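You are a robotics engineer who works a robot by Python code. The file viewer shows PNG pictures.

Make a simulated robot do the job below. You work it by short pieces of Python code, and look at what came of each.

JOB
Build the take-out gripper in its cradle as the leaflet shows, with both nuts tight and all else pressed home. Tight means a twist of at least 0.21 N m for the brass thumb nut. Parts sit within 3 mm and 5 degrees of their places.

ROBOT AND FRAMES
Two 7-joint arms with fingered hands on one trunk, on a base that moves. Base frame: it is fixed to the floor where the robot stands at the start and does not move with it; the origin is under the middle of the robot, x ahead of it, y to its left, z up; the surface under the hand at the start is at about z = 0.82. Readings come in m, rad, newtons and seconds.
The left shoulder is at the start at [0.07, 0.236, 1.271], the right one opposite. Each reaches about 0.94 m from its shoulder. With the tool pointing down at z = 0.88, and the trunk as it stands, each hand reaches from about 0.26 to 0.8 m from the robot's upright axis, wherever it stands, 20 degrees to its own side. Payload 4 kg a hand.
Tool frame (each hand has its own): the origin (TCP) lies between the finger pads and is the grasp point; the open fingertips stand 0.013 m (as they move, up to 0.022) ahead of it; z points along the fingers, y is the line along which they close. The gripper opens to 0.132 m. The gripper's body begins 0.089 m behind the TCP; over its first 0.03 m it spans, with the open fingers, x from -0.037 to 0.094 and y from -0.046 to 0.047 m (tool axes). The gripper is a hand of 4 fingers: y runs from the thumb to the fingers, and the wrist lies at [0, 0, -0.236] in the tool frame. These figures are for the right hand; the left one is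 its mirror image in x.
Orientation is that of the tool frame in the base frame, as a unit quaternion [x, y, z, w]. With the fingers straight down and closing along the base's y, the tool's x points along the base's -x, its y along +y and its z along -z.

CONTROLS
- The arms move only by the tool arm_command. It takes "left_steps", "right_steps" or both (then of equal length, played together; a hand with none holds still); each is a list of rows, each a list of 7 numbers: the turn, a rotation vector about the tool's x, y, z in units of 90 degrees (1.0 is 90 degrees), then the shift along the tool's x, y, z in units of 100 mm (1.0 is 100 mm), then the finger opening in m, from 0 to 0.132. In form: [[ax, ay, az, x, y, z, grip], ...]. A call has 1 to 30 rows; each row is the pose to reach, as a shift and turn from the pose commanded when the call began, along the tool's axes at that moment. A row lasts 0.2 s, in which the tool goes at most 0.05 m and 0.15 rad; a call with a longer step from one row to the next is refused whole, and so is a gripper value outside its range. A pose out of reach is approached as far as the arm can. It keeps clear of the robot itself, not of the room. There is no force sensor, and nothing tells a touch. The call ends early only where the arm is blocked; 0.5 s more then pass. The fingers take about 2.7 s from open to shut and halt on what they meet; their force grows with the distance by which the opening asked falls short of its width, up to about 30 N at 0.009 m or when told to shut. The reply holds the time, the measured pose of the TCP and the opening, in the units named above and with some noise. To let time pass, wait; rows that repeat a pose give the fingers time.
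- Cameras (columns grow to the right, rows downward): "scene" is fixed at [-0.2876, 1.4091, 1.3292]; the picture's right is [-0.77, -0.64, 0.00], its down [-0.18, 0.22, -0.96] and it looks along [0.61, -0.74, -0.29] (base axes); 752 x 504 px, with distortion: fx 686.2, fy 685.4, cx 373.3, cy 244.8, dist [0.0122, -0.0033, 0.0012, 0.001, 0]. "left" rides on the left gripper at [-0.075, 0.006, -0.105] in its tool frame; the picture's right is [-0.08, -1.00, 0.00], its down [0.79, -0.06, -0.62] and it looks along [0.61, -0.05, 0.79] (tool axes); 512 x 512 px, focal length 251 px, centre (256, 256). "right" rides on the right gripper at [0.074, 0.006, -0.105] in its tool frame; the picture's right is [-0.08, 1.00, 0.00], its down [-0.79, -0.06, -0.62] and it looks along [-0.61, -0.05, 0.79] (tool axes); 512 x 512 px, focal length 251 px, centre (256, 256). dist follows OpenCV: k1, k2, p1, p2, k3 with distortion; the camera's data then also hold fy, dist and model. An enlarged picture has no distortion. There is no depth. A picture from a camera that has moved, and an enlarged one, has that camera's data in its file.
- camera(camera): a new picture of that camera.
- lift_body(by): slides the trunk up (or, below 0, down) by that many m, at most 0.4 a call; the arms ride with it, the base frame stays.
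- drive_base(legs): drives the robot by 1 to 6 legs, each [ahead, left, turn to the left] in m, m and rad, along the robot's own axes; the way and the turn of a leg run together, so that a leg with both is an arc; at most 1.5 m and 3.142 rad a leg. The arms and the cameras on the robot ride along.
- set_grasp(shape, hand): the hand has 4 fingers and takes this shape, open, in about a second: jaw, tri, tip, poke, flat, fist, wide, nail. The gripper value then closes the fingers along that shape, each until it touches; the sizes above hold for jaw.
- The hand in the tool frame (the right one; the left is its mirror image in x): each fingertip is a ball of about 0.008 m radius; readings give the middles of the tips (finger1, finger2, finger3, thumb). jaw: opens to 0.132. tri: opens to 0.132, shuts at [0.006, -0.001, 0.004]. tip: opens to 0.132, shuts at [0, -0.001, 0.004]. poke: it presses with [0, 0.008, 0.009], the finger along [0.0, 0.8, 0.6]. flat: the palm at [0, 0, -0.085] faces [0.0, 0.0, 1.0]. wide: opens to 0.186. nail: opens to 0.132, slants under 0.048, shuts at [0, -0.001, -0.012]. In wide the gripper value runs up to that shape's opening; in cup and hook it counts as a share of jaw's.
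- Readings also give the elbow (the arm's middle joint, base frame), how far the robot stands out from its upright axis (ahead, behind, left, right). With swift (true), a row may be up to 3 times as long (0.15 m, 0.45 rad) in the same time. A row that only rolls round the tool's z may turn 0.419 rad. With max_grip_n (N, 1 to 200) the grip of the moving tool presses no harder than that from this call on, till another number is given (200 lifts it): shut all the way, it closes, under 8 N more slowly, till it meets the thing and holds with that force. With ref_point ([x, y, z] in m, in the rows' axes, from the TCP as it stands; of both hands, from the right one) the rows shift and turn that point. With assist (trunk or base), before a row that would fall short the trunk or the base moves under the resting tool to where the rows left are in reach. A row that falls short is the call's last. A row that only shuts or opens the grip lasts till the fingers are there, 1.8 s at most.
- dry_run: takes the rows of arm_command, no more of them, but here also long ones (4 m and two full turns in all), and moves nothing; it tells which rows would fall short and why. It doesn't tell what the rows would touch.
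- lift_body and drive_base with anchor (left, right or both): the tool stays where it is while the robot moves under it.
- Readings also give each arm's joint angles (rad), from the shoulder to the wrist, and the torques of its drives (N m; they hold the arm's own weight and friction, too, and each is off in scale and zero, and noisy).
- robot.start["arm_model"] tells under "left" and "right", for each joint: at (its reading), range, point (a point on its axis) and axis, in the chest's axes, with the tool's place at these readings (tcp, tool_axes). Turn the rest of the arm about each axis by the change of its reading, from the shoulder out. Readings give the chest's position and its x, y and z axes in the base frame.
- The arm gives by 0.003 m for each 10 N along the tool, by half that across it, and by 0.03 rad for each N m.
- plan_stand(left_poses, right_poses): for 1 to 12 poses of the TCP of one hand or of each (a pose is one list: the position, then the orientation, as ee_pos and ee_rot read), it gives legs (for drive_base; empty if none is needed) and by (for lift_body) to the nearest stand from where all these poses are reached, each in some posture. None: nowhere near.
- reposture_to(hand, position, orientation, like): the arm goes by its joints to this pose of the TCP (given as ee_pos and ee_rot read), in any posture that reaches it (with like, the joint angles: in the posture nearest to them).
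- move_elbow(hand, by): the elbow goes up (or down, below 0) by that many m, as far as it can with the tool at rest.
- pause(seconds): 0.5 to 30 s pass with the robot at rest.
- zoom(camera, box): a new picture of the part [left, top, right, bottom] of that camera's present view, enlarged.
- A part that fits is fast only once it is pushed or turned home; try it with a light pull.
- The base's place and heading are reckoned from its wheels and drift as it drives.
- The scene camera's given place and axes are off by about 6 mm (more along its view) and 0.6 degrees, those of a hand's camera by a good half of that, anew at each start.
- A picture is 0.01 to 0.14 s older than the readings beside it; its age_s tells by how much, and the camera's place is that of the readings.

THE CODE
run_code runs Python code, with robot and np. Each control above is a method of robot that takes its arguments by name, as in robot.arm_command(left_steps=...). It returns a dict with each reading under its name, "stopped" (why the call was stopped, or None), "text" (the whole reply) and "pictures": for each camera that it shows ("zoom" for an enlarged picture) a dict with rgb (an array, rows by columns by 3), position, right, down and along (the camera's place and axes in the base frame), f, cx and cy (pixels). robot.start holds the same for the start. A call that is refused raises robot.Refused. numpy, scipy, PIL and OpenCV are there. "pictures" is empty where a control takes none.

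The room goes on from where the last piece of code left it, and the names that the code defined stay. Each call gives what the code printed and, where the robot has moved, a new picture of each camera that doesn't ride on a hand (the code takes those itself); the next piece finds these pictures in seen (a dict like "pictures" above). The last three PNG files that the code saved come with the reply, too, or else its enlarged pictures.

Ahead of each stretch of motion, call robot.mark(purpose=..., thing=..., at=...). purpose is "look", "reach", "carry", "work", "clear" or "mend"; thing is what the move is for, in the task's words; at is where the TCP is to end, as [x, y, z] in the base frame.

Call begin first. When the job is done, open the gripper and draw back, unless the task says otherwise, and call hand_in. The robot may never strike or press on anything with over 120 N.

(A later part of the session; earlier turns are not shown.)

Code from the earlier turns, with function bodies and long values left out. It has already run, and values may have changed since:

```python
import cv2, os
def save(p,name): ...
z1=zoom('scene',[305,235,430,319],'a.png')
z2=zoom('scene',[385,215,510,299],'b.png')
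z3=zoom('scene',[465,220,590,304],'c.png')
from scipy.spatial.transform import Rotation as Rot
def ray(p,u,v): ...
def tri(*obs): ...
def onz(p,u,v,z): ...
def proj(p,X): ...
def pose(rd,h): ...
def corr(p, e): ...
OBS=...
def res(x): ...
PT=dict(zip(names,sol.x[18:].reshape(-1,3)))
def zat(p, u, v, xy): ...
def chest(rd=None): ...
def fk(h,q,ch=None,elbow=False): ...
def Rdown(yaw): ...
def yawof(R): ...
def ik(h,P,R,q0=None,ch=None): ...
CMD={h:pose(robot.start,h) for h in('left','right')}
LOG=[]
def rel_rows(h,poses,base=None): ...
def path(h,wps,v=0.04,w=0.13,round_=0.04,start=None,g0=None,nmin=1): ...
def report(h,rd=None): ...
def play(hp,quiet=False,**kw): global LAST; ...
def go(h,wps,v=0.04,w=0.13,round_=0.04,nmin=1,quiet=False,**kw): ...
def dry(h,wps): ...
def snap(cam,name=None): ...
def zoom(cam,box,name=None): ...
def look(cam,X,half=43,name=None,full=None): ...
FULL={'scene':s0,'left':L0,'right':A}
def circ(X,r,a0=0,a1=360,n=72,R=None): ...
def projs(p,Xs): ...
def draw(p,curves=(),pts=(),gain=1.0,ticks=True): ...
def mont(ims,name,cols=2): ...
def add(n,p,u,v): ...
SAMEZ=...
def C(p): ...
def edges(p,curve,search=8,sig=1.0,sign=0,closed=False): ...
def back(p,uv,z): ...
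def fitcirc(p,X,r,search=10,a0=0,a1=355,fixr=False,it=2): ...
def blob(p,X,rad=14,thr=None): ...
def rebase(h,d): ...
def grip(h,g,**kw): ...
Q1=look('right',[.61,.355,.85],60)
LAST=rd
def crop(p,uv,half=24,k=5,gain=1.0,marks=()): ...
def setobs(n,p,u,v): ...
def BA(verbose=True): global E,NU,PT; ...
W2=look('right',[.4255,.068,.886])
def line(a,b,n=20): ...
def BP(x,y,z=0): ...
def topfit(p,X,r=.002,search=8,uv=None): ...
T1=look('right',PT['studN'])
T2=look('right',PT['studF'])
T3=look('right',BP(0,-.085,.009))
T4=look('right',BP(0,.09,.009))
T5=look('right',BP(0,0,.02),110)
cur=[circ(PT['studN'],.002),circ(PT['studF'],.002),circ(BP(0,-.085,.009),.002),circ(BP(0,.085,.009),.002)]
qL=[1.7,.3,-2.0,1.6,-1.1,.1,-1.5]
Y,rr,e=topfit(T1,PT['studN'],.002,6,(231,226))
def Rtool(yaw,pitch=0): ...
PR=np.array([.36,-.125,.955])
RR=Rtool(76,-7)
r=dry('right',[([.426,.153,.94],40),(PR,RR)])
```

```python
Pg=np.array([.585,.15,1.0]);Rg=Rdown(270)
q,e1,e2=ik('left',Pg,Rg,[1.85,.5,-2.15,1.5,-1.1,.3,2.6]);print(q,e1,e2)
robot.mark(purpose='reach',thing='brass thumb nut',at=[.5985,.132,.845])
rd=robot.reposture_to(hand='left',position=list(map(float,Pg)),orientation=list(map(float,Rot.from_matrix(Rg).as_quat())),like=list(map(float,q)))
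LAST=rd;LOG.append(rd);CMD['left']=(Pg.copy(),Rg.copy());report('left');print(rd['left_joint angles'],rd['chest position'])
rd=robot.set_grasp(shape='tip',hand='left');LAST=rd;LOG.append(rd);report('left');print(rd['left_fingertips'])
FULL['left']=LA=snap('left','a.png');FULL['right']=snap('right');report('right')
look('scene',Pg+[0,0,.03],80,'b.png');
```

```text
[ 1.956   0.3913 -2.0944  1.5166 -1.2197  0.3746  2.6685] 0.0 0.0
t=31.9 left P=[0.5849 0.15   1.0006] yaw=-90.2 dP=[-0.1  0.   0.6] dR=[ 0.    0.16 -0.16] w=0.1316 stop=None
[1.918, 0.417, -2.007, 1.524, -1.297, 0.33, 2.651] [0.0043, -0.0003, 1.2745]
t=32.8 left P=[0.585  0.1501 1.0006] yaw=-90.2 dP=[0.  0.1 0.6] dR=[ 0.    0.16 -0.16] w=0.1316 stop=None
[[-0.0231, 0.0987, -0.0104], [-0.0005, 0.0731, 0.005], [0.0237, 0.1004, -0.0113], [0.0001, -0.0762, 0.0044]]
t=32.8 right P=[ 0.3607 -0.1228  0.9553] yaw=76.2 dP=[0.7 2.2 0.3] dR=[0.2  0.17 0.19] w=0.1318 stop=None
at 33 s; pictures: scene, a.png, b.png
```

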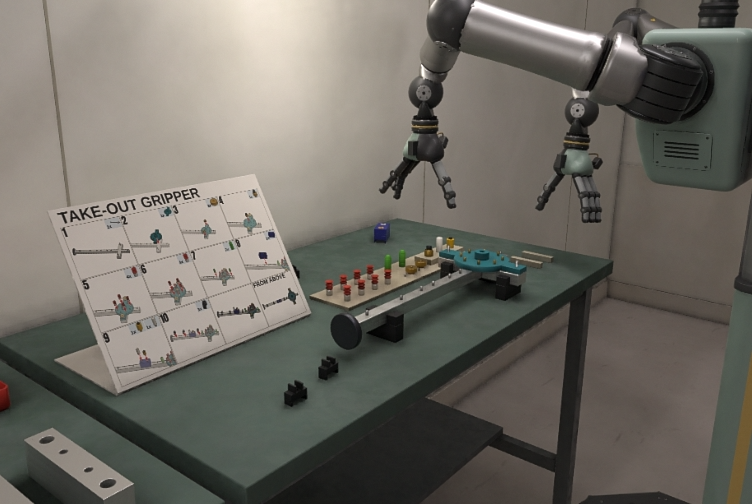

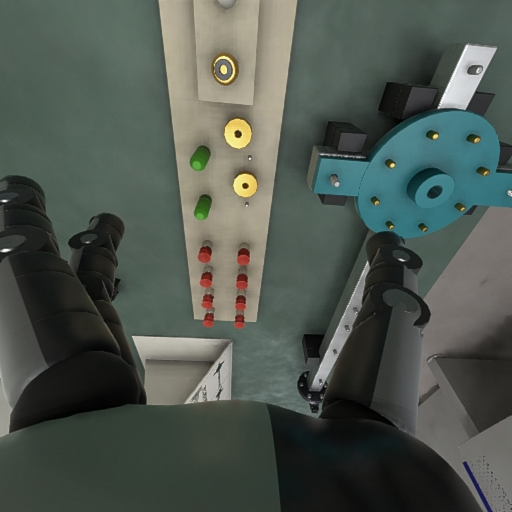

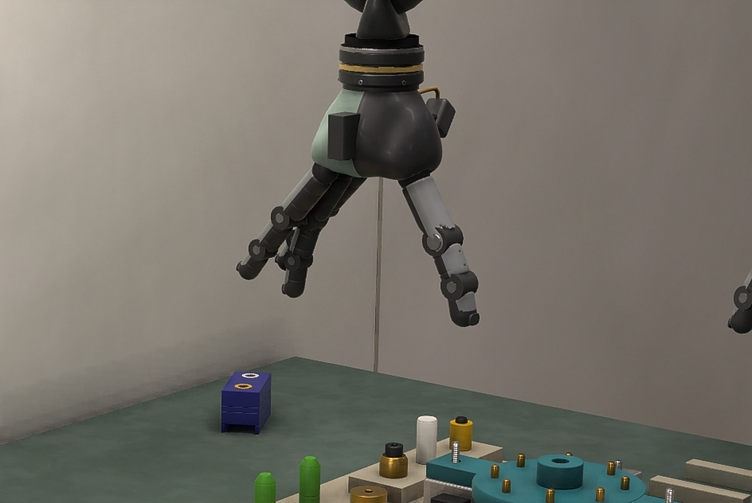

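```python
sN,sF=PT['studN'].copy(),PT['studF'].copy();ax=(sF-sN)/.17;ay=np.cross([0,0,1],ax);ctr=(sN+sF)/2
for i in range(8): PT['q%d'%i]=BP(.045*np.cos(np.radians(22.5+45*i)),.045*np.sin(np.radians(22.5+45*i)),.021)
PT['hubS']=BP(0,0,.028)
U1=zoom('left',[180,110,290,220]);U2=zoom('left',[180,235,275,330]);U3=zoom('left',[182,25,268,111]);U4=zoom('left',[295,135,381,221]);U5=zoom('left',[365,110,505,250]);U6=zoom('left',[426,30,512,116]);U7=zoom('left',[426,150,512,236]);U8=zoom('left',[290,290,390,390])
allp=lambda:[PT[n] for n in PT if not n.startswith(('hole','pp')) and n not in('hub','hub2','studFb','studNb')]
mont([draw(u,pts=allp()) for u in(U1,U2,U3,U4,U5,U6)],'a.png',3)
mont([draw(u,pts=allp()) for u in(U7,U8)],'b.png',2)
```

```text
at 33 s; pictures: a.png, b.png
```

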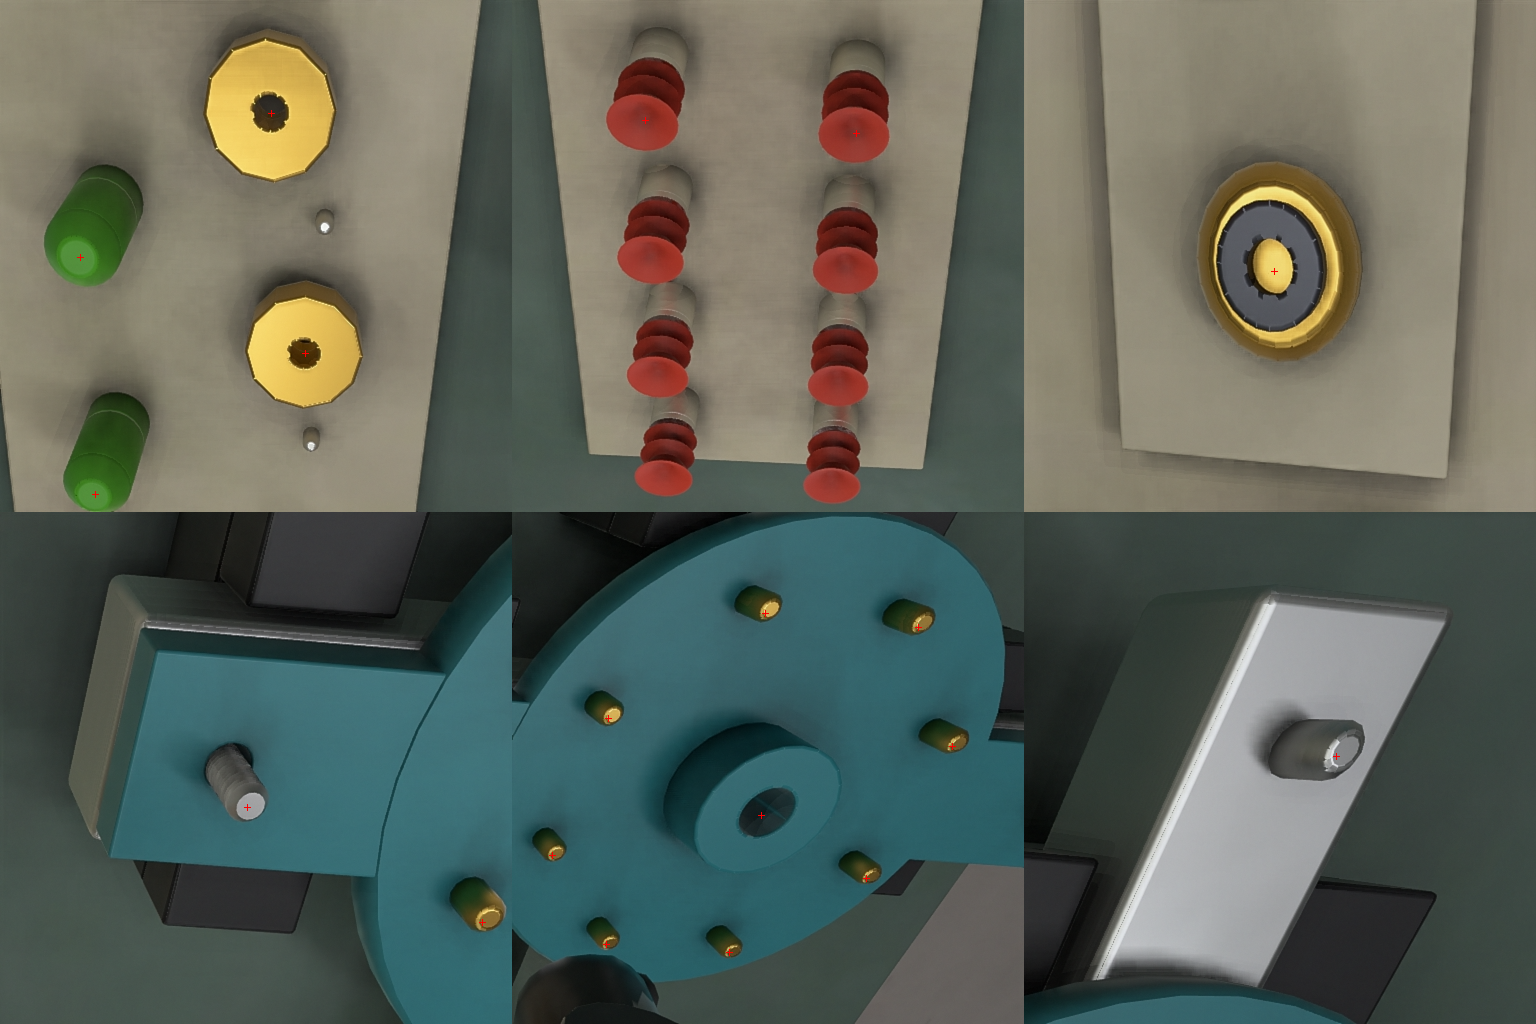

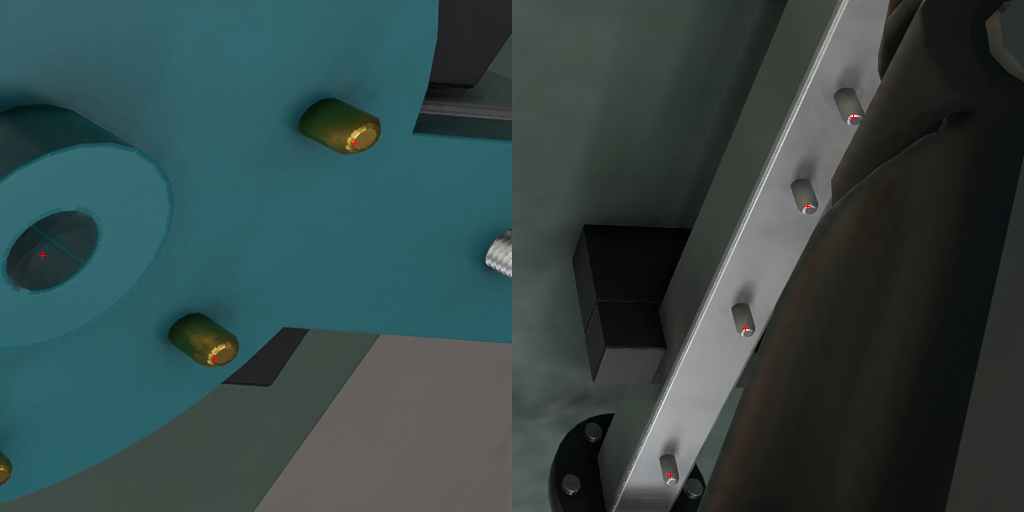

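```python
for n,(u,v) in dict(nutA=(270,111),nutB=(305,353),green1=(78,257),green2=(93,495)).items(): add(n,U1,u,v)
cups={'cupb':(642,122),'cupa':(854,134),'cupb2':(650,260),'cupa2':(845,271),'cupb3':(657,378),'cupa3':(838,385),'cupb4':(663,479),'cupa4':(831,486)}
for n,(u,v) in cups.items(): add(n,U2,u-512,v)
for n,(u,v) in dict(cupa2=(420,243),cupa3=(339,274),cupa4=(254,307),cupb2=(313,215),cupb3=(231,245),cupb4=(146,276)).items(): add(n,z1,u,v)
for n,(u,v) in dict(cupa2=(244,220),cupa3=(339,260),cupb2=(143,279),cupb3=(237,316),cupb4=(323,349)).items(): add(n,Q1,u,v)
SAMEZ.append(list(cups));SAMEZ.append(['q%d'%i for i in range(8)])
add('fit',U3,1271-1024,266);add('studF',U4,250,805-512);add('pin7',U6,1346-1024,749-512)
for n,(u,v) in dict(q0=(556,853),q1=(610,942),q2=(733,949),q3=(872,875),q4=(959,743),q5=(923,622),q6=(770,608),q7=(612,715),hubS=(767,811)).items(): add(n,U5,u-512,v-512)
for n,(u,v) in dict(pin4=(854,119),pin3=(809,209),pin2=(746,331),pin1=(671,481)).items(): add(n,U8,u-512,v)
V1=look('right',PT['hubS']+[0,0,-.01],70);V2=look('scene',PT['hubS']+[0,0,-.01],42)
save(draw(V1,pts=allp()),'a.png');save(draw(V2,pts=allp()),'b.png');save(draw(T5,pts=allp()),'c.png')
vs=back(U1,np.array([(267,35),(335,110),(273,181),(205,114)],float),PT['nutA'][2]);print(np.degrees(np.arctan2(*(vs-vs.mean(0))[:,1::-1].T)),np.linalg.norm(vs-vs.mean(0),axis=1))
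vs=back(U1,np.array([(305,295),(362,354),(304,407),(247,352)],float),PT['nutA'][2]);print(np.degrees(np.arctan2(*(vs-vs.mean(0))[:,1::-1].T)))
```

```text
[ -85.5237 -174.4825   94.6564    6.6602] [0.0142 0.0136 0.0139 0.0137]
[ -87.4138 -176.7714   92.5229    3.5168]
at 33 s; pictures: a.png, b.png, c.png
```

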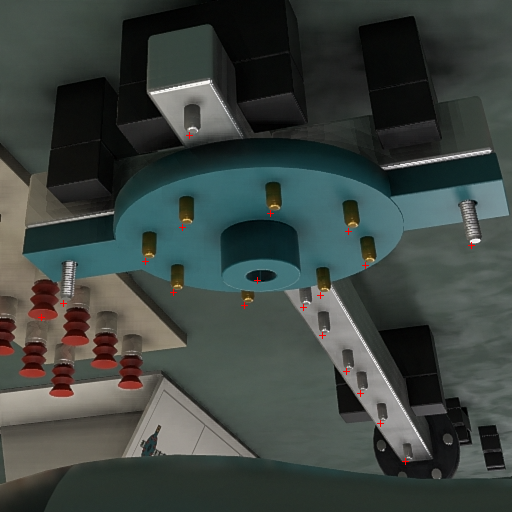

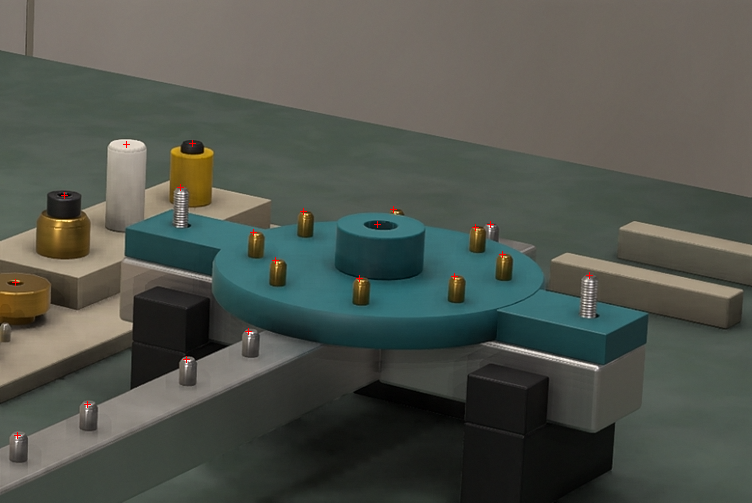

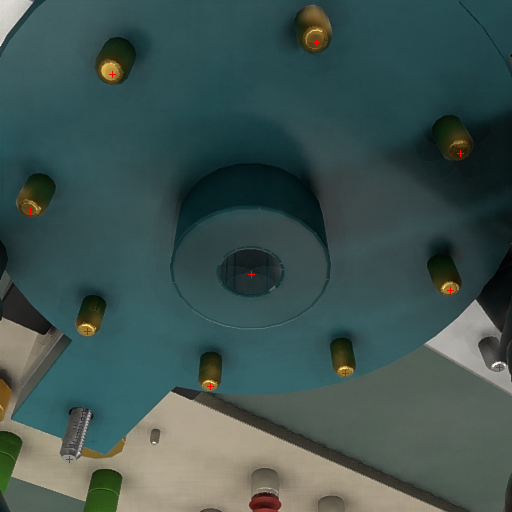

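```python
for n,uv in dict(studF=(67,297),studN=(475,241),pin7=(193,132),q7=(149,256),q6=(187,222),q5=(274,208),q4=(352,225),q3=(370,259),q2=(324,288),q1=(248,300),q0=(177,287),hubS=(261,276),pin6=(307,302),pin5=(325,329),pin4=(350,365),pin3=(363,387),pin2=(383,417),pin1=(408,458)).items(): add(n,V1,*uv)
for n,uv in dict(q0=(256,233),q1=(278,262),q2=(361,280),q3=(457,279),q4=(504,256),q5=(478,228),q6=(398,210.5),q7=(305,213),hubS=(380,225)).items(): add(n,V2,*uv)
for n,uv in dict(q5=(316,38),q6=(112,72),q7=(30,208),q0=(87,330),q1=(210,386),q2=(346,372),q3=(451,288),q4=(458,152),hubS=(250,271)).items(): add(n,T5,*uv)
BA()
for n in('studF','studN','hubS','q0','q4','pin7','pin6','pin5','pin4','pin3','pin2','pin1','nutA','nutB','fit','cupa','cupb4'): print(n,PT[n])
X=PT['nutA']
go('left',[([X[0],X[1],.875],260,.042)],v=.02,nmin=10)
print(LAST['left_fingertips'])
FULL['left']=LB=snap('left','a.png')
look('scene',X+[0,0,.03],50,'b.png');
```

```text
big green2 right 0.0 [6.2 2.1]
  big q0 left 32.8 [ 0.4 -6.1]
  big q0 right 21.1 [115.8  53. ]
  big q1 right 21.1 [129.3 -13.7]
  big q2 left 32.8 [-1.8 -3.4]
  big q2 right 32.8 [-3.7  0.8]
  big q2 right 21.1 [ 92.6 -81.7]
  big q3 scene 32.8 [-2.9 -2.6]
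  big q3 right 21.1 [   2. -134.]
  big q4 left 32.8 [-2.2 16.2]
  big q4 right 32.8 [7.  3.7]
  big q4 right 21.1 [-117.7 -106.7]
  big q5 left 32.8 [3.6 3.9]
  big q5 right 32.8 [ 4.5 -1.1]
  big q5 right 21.1 [-196.1   29.5]
  big q6 left 32.8 [3.3 2.2]
  big q6 right 21.1 [-77.7 132.6]
  big q7 left 32.8 [ 0.7 -5.3]
  big q7 right 21.1 [ 51.8 119.3]
cost 2327.4 498
[[ 0.0087  0.0138 -0.0025  0.0007 -0.0023 -0.0008]
 [ 0.0033  0.0013 -0.0007  0.0058  0.0016 -0.0033]
 [-0.0028 -0.0036  0.0004  0.0011 -0.001  -0.0033]]
('right', 14.2) [ 0.0001  0.0006  0.0006  0.0002 -0.0005  0.0002]
('right', 16.2) [ 0.0004  0.0001 -0.0002  0.     -0.0009 -0.0002]
('right', 17.9) [ 0.0001  0.0001  0.0001  0.0002 -0.0003 -0.    ]
('right', 21.1) [ 0.0009  0.     -0.0019  0.0003  0.001   0.    ]
('right', 32.8) [-0.0015 -0.0012  0.0021 -0.0003  0.0004 -0.0003]
studF [0.5104 0.1518 0.9024]
studN [0.3404 0.1515 0.9025]
hubS [0.4251 0.1511 0.9041]
q0 [0.4672 0.167  0.897 ]
q4 [0.3819 0.1379 0.8972]
pin7 [0.4255 0.067  0.8852]
pin6 [0.4255 0.2376 0.8851]
pin5 [0.4258 0.2767 0.885 ]
pin4 [0.426  0.3363 0.8849]
pin3 [0.4261 0.3761 0.885 ]
pin2 [0.4265 0.4406 0.8849]
pin1 [0.4267 0.54   0.885 ]
nutA [0.5983 0.1317 0.8428]
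nutB [0.5883 0.1837 0.8428]
fit [0.61   0.0819 0.8652]
cupa [0.5854 0.2763 0.8577]
cupb4 [0.6357 0.4111 0.8578]
t=35.3 left P=[0.5979 0.1313 0.8738] yaw=-99.8 dP=[-0.4 -0.4 -1.2] dR=[0.03 0.32 0.18] w=0.0420 stop=None
[[-0.023, 0.1, -0.0083], [-0.0004, 0.0247, 0.0043], [0.023, 0.1001, -0.0101], [-0.0001, -0.0328, 0.0027]]
at 35 s; pictures: scene, a.png, b.png
```

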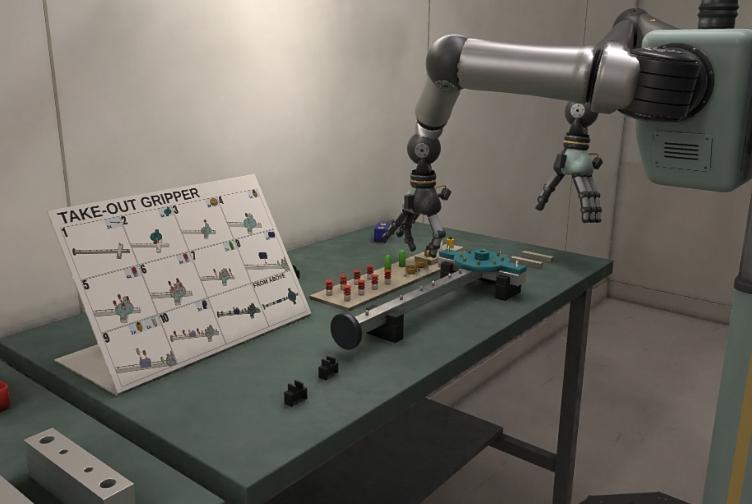

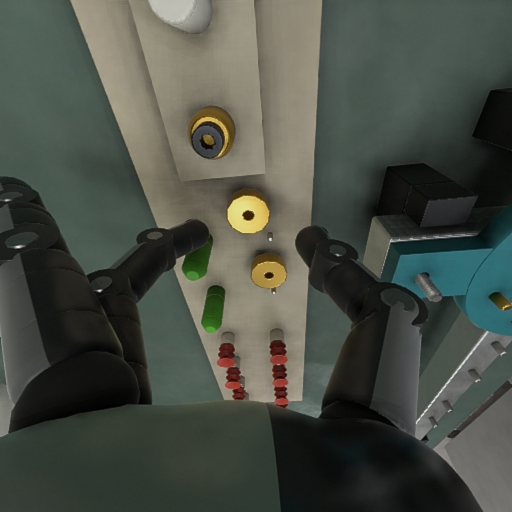

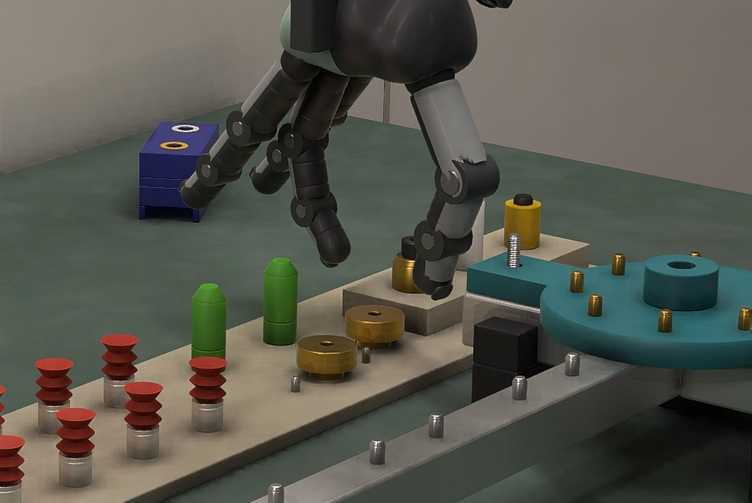

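```python
def addn(p,uvs,cands):
    for uv in uvs:
        d=[np.linalg.norm(proj(C(p),PT[n])-uv) for n in cands];n=cands[int(np.argmin(d))];setobs(n,p,*uv)
        if min(d)>15: print('far',n,min(d))
QN=['q%d'%i for i in range(8)]
for n in QN: OBS[n]=[o for o in OBS[n] if o[0] is not T5]
addn(T5,[(316,38),(112,72),(30,208),(87,330),(210,386),(346,372),(451,288),(458,152)],QN)
N1=look('left',PT['nutA']);N2=look('left',PT['nutB']);N3=look('left',PT['fit']);N4=look('left',PT['studF'])
ims=[]
for n,p,r,s in(('nutA',N1,.0137,14),('nutB',N2,.0137,12),('fit',N3,.0068,10),('studF',N4,.002,12)):
    X,rr,e=fitcirc(p,PT[n],r,s);print(n,X-PT[n],rr,e);ims.append(cv2.resize(draw(p,[circ(X,rr)],gain=1.3),(384,384),interpolation=cv2.INTER_AREA));p['fit']=X
mont(ims,'a.png',4)
```

```text
far q4 25.40482366552197
nutA [-0.0007  0.0001  0.    ] 0.012903416126896904 0.11340320586967235
nutB [-0.0001 -0.0004  0.    ] 0.013219886334541547 0.14650558279101344
fit [-0.0005  0.0004  0.    ] 0.006928029389426103 0.03437454206774688
studF [ 0.0003 -0.0007  0.    ] 0.0019612582239454885 0.015802388394116317
at 35 s; pictures: a.png
```

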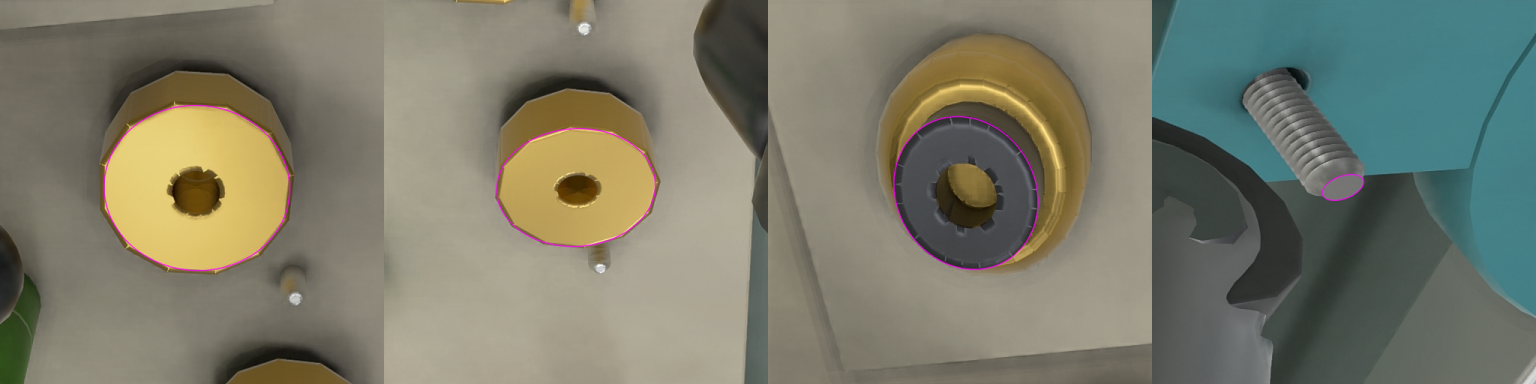

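```python
for n,p in(('nutA',N1),('nutB',N2),('fit',N3),('studF',N4)): add(n,p,*proj(C(p),p['fit']))
BA()
X=PT['nutA'];print(X,PT['studF'],PT['studN'])
R=Rdown(260);Pg=X+R[:,1]*.0035;Pg[2]=X[2]-.0040+.0035
go('left',[(Pg,260,.042)],v=.012)
grip('left',.015)
print(LAST['left_fingertips'],LAST['left_joint torques'])
FULL['left']=LC=snap('left','a.png')
look('scene',X+[0,0,.02],42,'b.png');
```

```text
big green2 right 0.0 [5.8 2.1]
cost 60.8 512
[[ 0.0086  0.0139 -0.003   0.0002 -0.0024 -0.0013]
 [ 0.0028  0.0041  0.0004  0.0045  0.0014 -0.0038]
 [-0.0029 -0.0037  0.001   0.0008 -0.001  -0.0032]]
('right', 14.2) [ 0.0002  0.0007  0.0002  0.0002 -0.0006  0.0001]
('right', 16.2) [ 0.0003  0.0001 -0.0002  0.     -0.0008 -0.0001]
('right', 17.9) [ 0.0001  0.0001  0.0001  0.0003 -0.0004 -0.    ]
('right', 21.1) [ 0.0009 -0.0005 -0.      0.0004  0.001   0.0002]
('right', 32.8) [-0.0018 -0.0008  0.0009 -0.0003  0.0003 -0.0002]
[0.5985 0.1317 0.8425] [0.5108 0.1515 0.9023] [0.3408 0.1515 0.9024]
t=36.8 left P=[0.6024 0.1323 0.8422] yaw=-99.8 dP=[0.4 1.2 0.2] dR=[-0.15  0.18  0.18] w=0.0413 stop=None
t=38.1 left P=[0.6013 0.132  0.8419] yaw=-99.8 dP=[-0.7  0.9 -0.1] dR=[-0.06  0.25  0.18] w=0.0244 stop=None
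[[-0.0231, 0.0905, -0.0033], [0.0006, 0.0182, 0.0044], [0.0229, 0.0918, -0.0025], [0.0, -0.019, 0.0026]] [26.11, -0.36, 6.68, -2.17, -0.04, -0.09, 0.12]
at 38 s; pictures: scene, a.png, b.png
```

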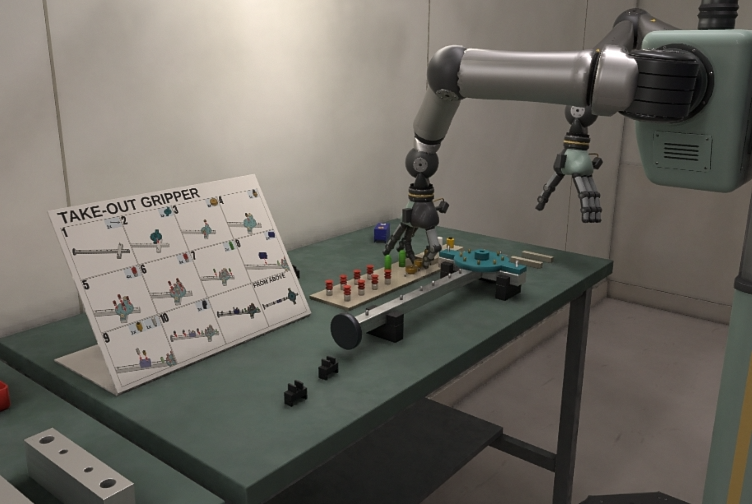

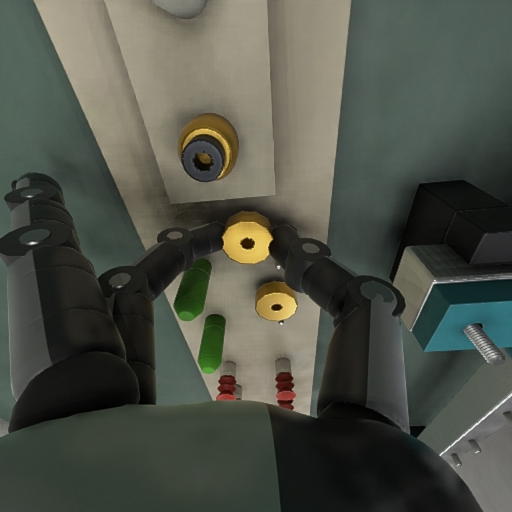

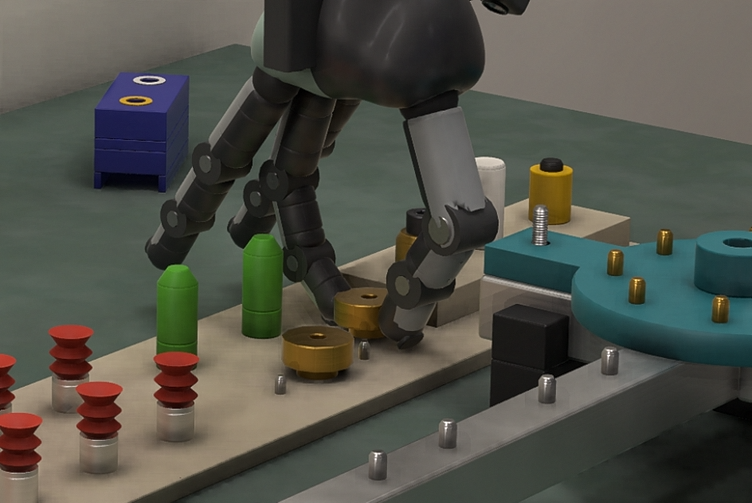

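```python
print(LAST['left_joint angles'])
sF=PT['studF'].copy()
robot.mark(purpose='carry',thing='brass thumb nut',at=[sF[0],sF[1],.917])
P0=CMD['left'][0].copy()
q,_,_=ik('left',np.array([sF[0],sF[1],.92]),Rdown(262));print(q)
go('left',[(P0+[0,0,.012],None,None)],v=.008,quiet=True)
print(LAST['left_gripper_width'])
if LAST['left_gripper_width']>.021:
    go('left',[([P0[0],P0[1],.945],None,None),([sF[0],sF[1],.943],262,None)],v=.025,round_=.035)
print(LAST['left_fingertips'],LAST['left_joint angles'])
FULL['left']=LD=snap('left');FULL['right']=snap('right')
Z1=look('left',CMD['left'][0]+[0,0,-.012],43)
Z2=look('scene',sF+[0,0,.02],42);Z3=look('right',sF+[0,0,.02],43)
mont([Z1,Z3,Z2['rgb'][:,120:632]],'a.png',3)
```

```text
[1.66, 0.279, -2.154, 1.304, -1.049, 0.225, 2.459]
[ 1.8423  0.508  -2.0815  1.8146 -1.1498  0.1415  2.707 ]
0.0244
t=41.2 left P=[0.5109 0.1519 0.9422] yaw=-98.3 dP=[ 0.1  0.4 -0.8] dR=[-0.01 -0.16 -0.28] w=0.0244 stop=None
[[-0.0234, 0.0782, 0.0042], [0.0006, 0.0182, 0.0044], [0.023, 0.0775, 0.0038], [0.0, -0.019, 0.0026]] [1.859, 0.529, -2.032, 1.841, -1.204, 0.152, 2.709]
at 41 s; pictures: scene, a.png
```

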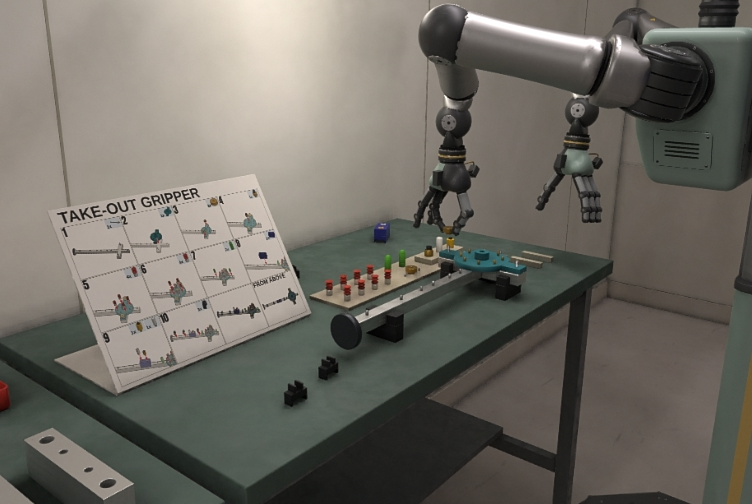

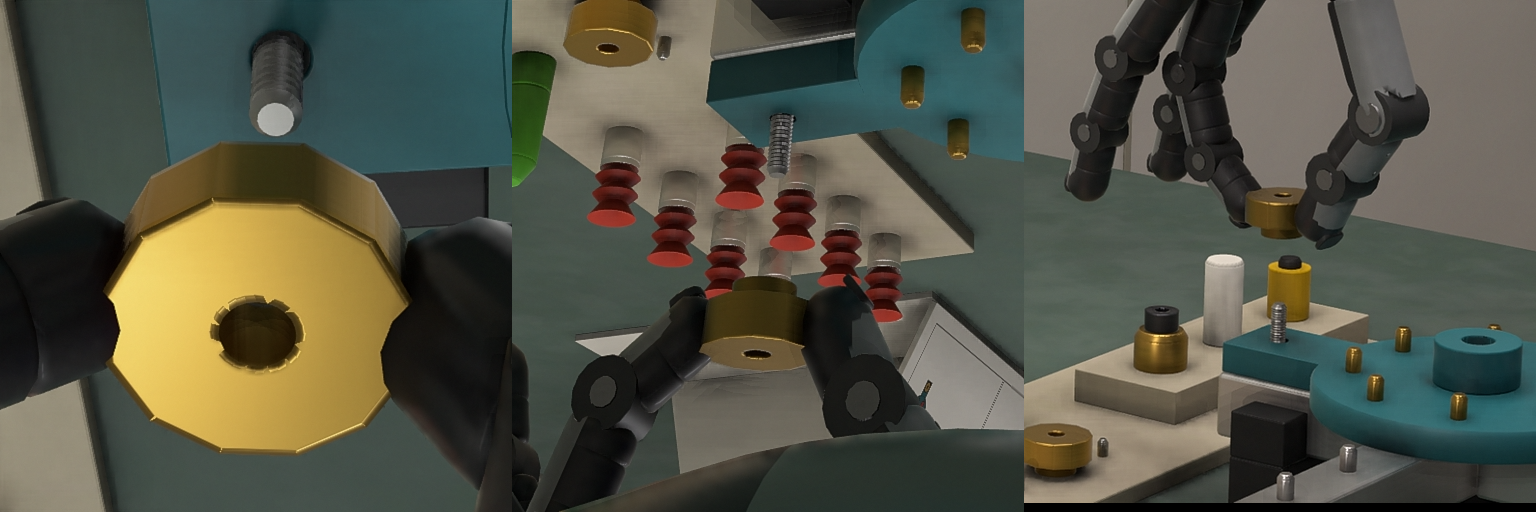

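```python
def shiftto(p,X,uv):
    """copy of picture with its camera shifted sideways so that X projects on uv"""
    q=C(p);o,d=ray(q,*uv);X=np.asarray(X);q=dict(q);q['position']=X-d*((X-o)@d);return q
def reltri(Xt,views):
    return tri(*[(shiftto(p,Xt,ut),*up) for p,up,ut in views])
X,rr,e=topfit(Z1,sF,.002,6,(276,119));uL=proj(C(Z1),X);print(uL,X-sF)
Xn,er=reltri(sF,[(Z1,(257,335),uL),(Z3,(245,353),(266,173)),(Z2,(379,195),(375,305))]);print(Xn-sF,er)
def nutmodel(X,R=np.eye(3)): return [circ(X,.0135,R=R),circ(X-R[:,2]*.010,.0137,R=R),circ(X-R[:,2]*.0155,.0085,R=R),circ(X,.0032,R=R)]
def drawq(p,q,curves,gain=1.4):
    im=np.clip(255*(p['rgb']/255.)**(1/gain),0,255).astype(np.uint8).copy()
    for i,c in enumerate(curves): cv2.polylines(im,[np.round((projs(q,c)-0.5)*16).astype(np.int32)],False,[(255,0,255),(0,255,255),(255,255,0),(0,255,0)][i%4],1,cv2.LINE_AA,4)
    return im
def sub(im,uv,half=90,k=2.8):
    u,v=int(uv[0]),int(uv[1]);im=cv2.copyMakeBorder(im,half,half,half,half,0)
    return cv2.resize(im[v:v+2*half,u:u+2*half],None,fx=k,fy=k,interpolation=cv2.INTER_CUBIC)
m=nutmodel(Xn)+[circ(sF,.002)]
mont([drawq(Z1,shiftto(Z1,sF,uL),m),sub(drawq(Z3,shiftto(Z3,sF,(266,173)),m),(250,320)),sub(drawq(Z2,shiftto(Z2,sF,(375,305)),m),(375,250))],'a.png',3)
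```

```text
[275.7347 119.7096] [-0.0013  0.0005  0.    ]
[ 0.0008 -0.001   0.0423] [0.1, 0.2, 0.1]
at 41 s; pictures: a.png
```

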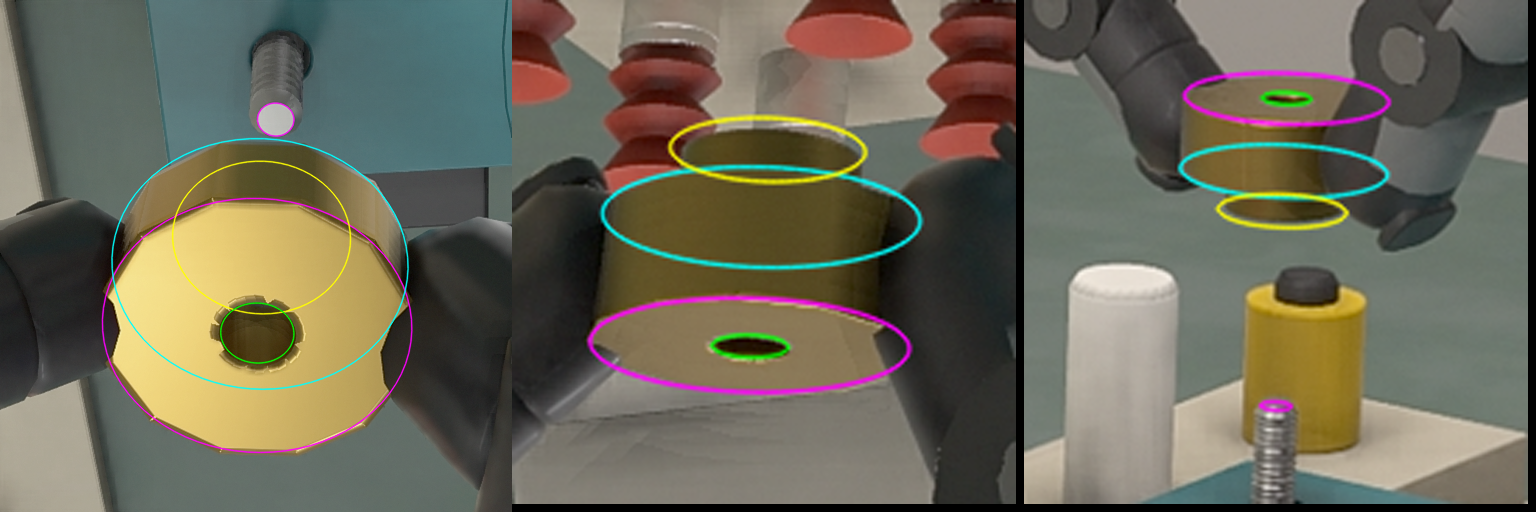

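```python
add('studF',Z1,*uL)
P0=CMD['left'][0].copy();d=sF-Xn
go('left',[(P0+[d[0],d[1],-.0255],None,None)],v=.008)
print(LAST['left_fingertips'],LAST['left_joint torques'])
def side(X,half=43):
    FULL['right']=snap('right');FULL['left']=snap('left')
    return look('left',CMD['left'][0]+[0,0,-.008],43),look('right',X,43),look('scene',X,42)
Z1,Z3,Z2=side(sF+[0,0,.02])
m=nutmodel(sF+[0,0,.0168])+[circ(sF,.002)]
mont([Z1,sub(drawq(Z3,shiftto(Z3,sF,(266,173)),m),(260,200)),sub(drawq(Z2,shiftto(Z2,sF,(375,305)),m),(375,290))],'a.png',3)
```

```text
t=42.4 left P=[0.5099 0.1525 0.9171] yaw=-98.0 dP=[-0.1  0.  -0.4] dR=[ 0.01  0.16 -0.03] w=0.0244 stop=None
[[-0.0234, 0.0782, 0.0042], [0.0006, 0.0182, 0.0044], [0.023, 0.0775, 0.0038], [0.0, -0.019, 0.0026]] [22.08, -0.31, 7.76, -1.55, 0.09, -0.17, 0.16]
at 42 s; pictures: scene, a.png
```

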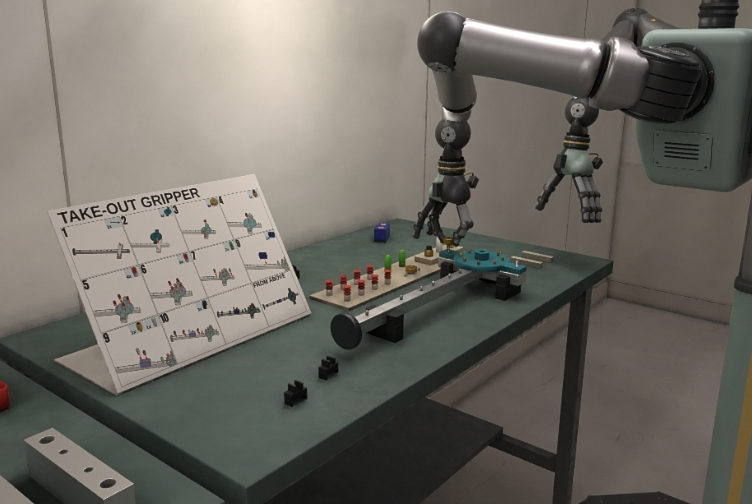

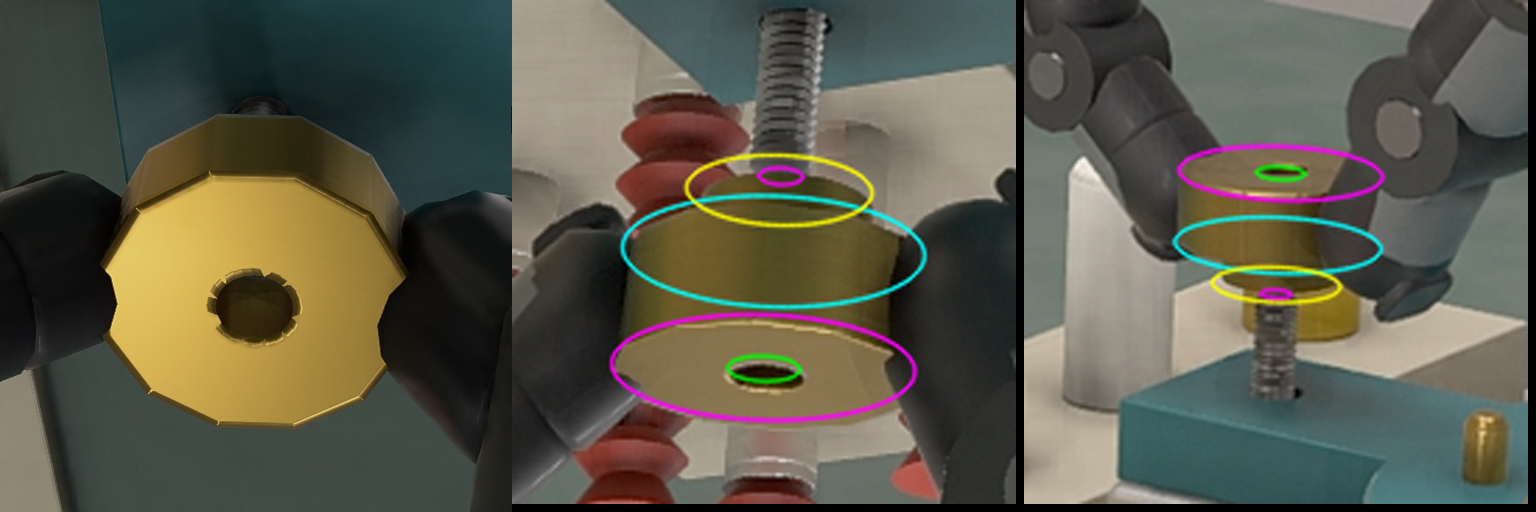

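```python
def tq(n=1,h='left'):
    return np.array(LAST[h+'_joint torques'])
P0=CMD['left'][0].copy()
go('left',[(P0+[0,0,-.007],None,None)],v=.002)
print(LAST['left_fingertips'],LAST['left_joint torques'])
Z1,Z3,Z2=side(sF+[0,0,.02])
m=nutmodel(sF+[0,0,.0104])+[circ(sF,.002)]
mont([Z1,sub(drawq(Z3,shiftto(Z3,sF,(266,173)),m),(260,200)),sub(drawq(Z2,shiftto(Z2,sF,(375,305)),m),(375,290))],'a.png',3)
```

```text
t=43.9 left P=[0.5103 0.1532 0.9101] yaw=-98.0 dP=[ 0.3  0.7 -0.4] dR=[-0.06  0.25 -0.03] w=0.0248 stop=None
[[-0.0234, 0.0782, 0.0042], [0.0006, 0.0182, 0.0044], [0.023, 0.0775, 0.0038], [0.0, -0.019, 0.0026]] [21.56, -1.39, 7.64, -1.04, -0.12, 0.08, 0.13]
at 44 s; pictures: scene, a.png
```

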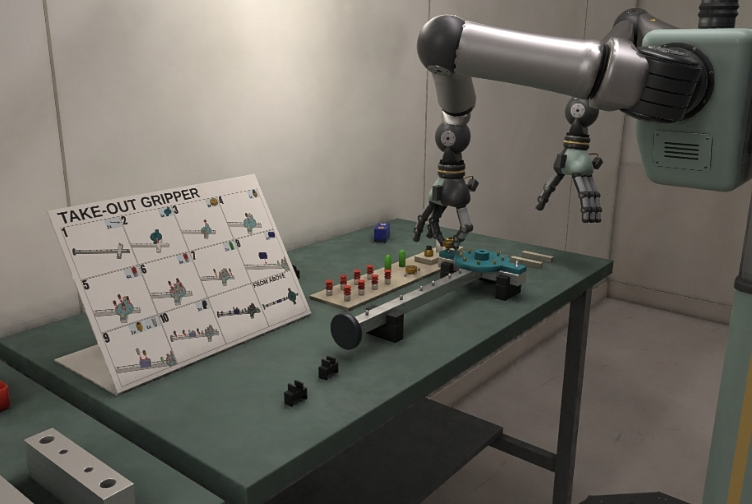

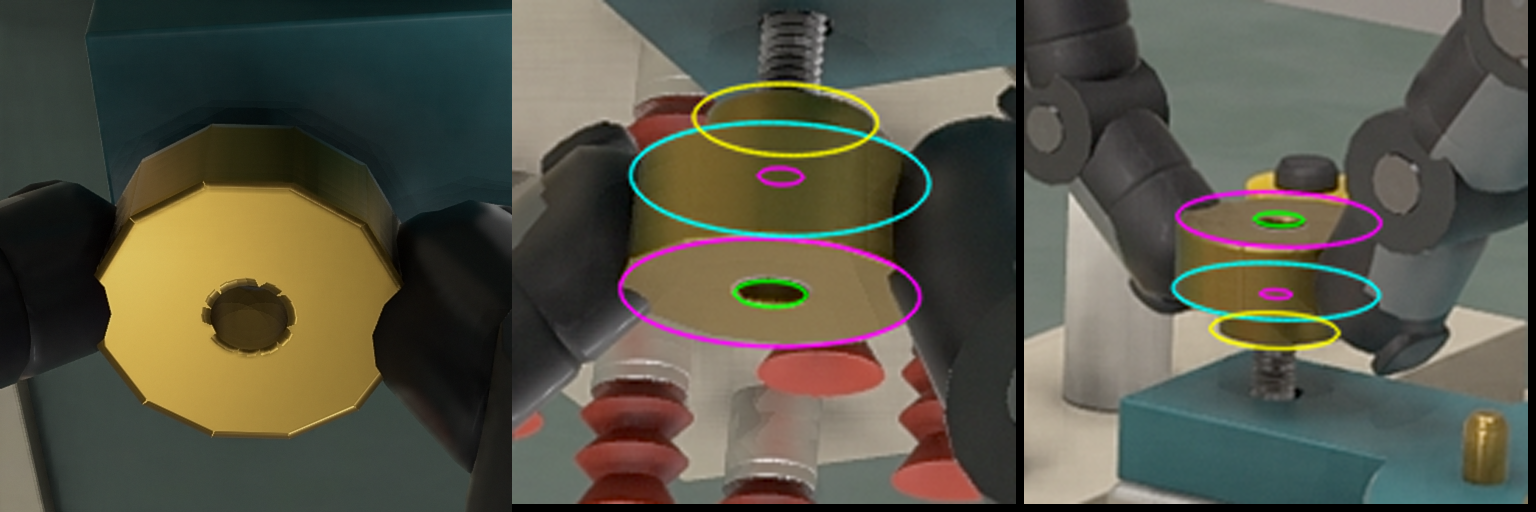

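```python
P0=CMD['left'][0].copy()
go('left',[(P0+[0,0,-.004],None,None)],v=.002)
print(LAST['left_fingertips'],LAST['left_joint torques'])
Z1,Z3,Z2=side(sF+[0,0,.02])
m=nutmodel(sF+[0,0,.0064])+[circ(sF,.002)]
mont([Z1,sub(drawq(Z3,shiftto(Z3,sF,(266,173)),m),(260,200)),sub(drawq(Z2,shiftto(Z2,sF,(375,305)),m),(375,290))],'a.png',3)
```

```text
t=44.8 left P=[0.5105 0.1518 0.9056] yaw=-98.0 dP=[ 0.5 -0.7 -0.9] dR=[-0.08  0.09 -0.03] w=0.0242 stop=None
[[-0.0234, 0.0782, 0.0042], [0.0006, 0.0182, 0.0044], [0.023, 0.0775, 0.0038], [0.0, -0.019, 0.0026]] [21.66, -1.4, 7.38, -1.01, -0.17, 0.19, 0.07]
at 45 s; pictures: scene, a.png
```

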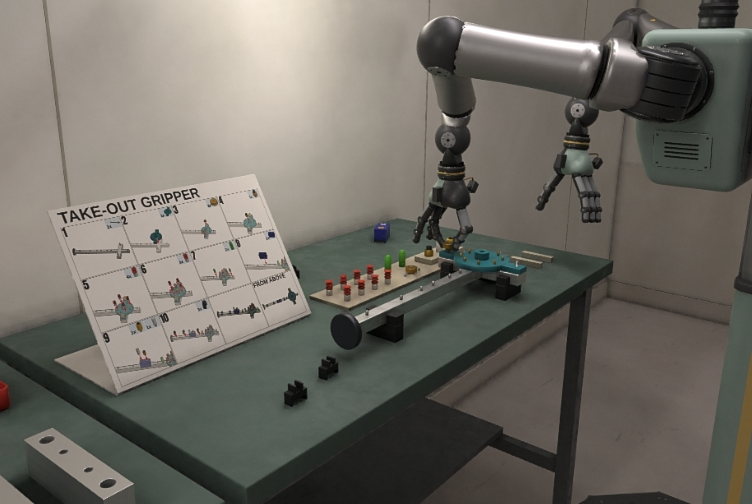

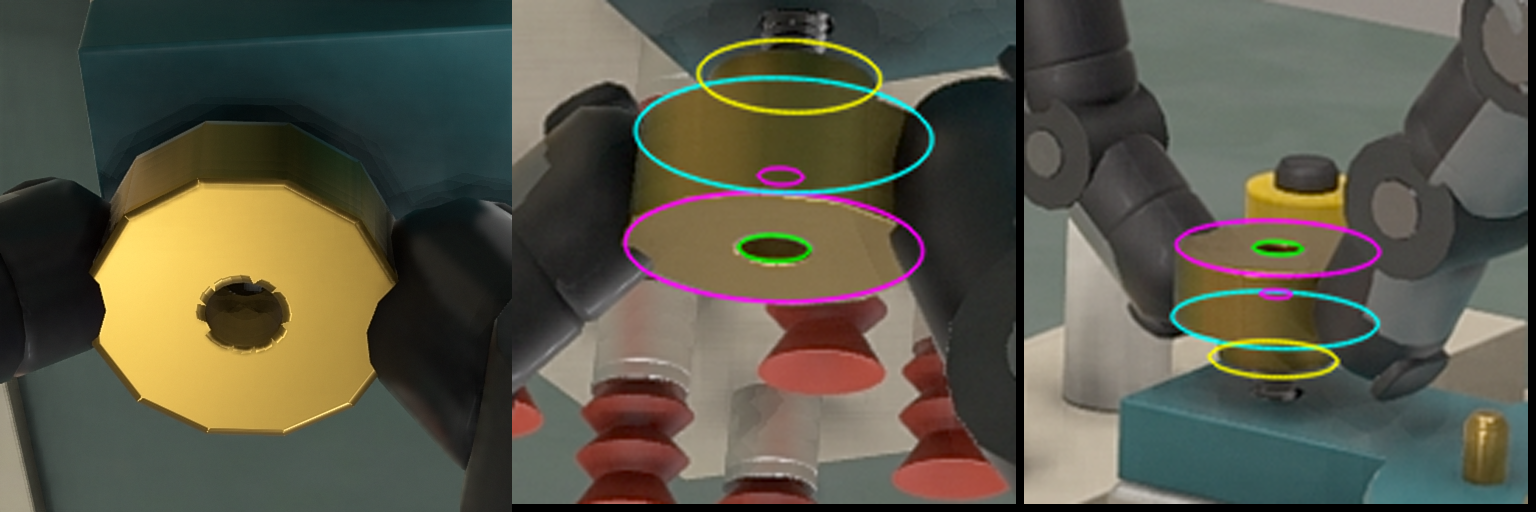

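```python
P0=CMD['left'][0].copy()
go('left',[(P0+[0,0,-.004],None,None)],v=.002)
print(LAST['left_fingertips'],LAST['left_joint torques'])
Z1,Z3,Z2=side(sF+[0,0,.02])
m=nutmodel(sF+[0,0,.0024])+[circ(sF,.002)]
mont([Z1,sub(drawq(Z3,shiftto(Z3,sF,(266,173)),m),(260,180)),sub(drawq(Z2,shiftto(Z2,sF,(375,305)),m),(375,300))],'a.png',3)
```

```text
t=45.8 left P=[0.511  0.152  0.9055] yaw=-98.0 dP=[ 1.  -0.5  3. ] dR=[-0.17 -0.15  0.05] w=0.0242 stop=None
[[-0.0234, 0.0782, 0.0042], [0.0006, 0.0182, 0.0044], [0.023, 0.0775, 0.0038], [0.0, -0.019, 0.0026]] [19.81, -0.34, 6.21, -0.3, -0.35, 0.36, 0.14]
at 46 s; pictures: scene, a.png
```

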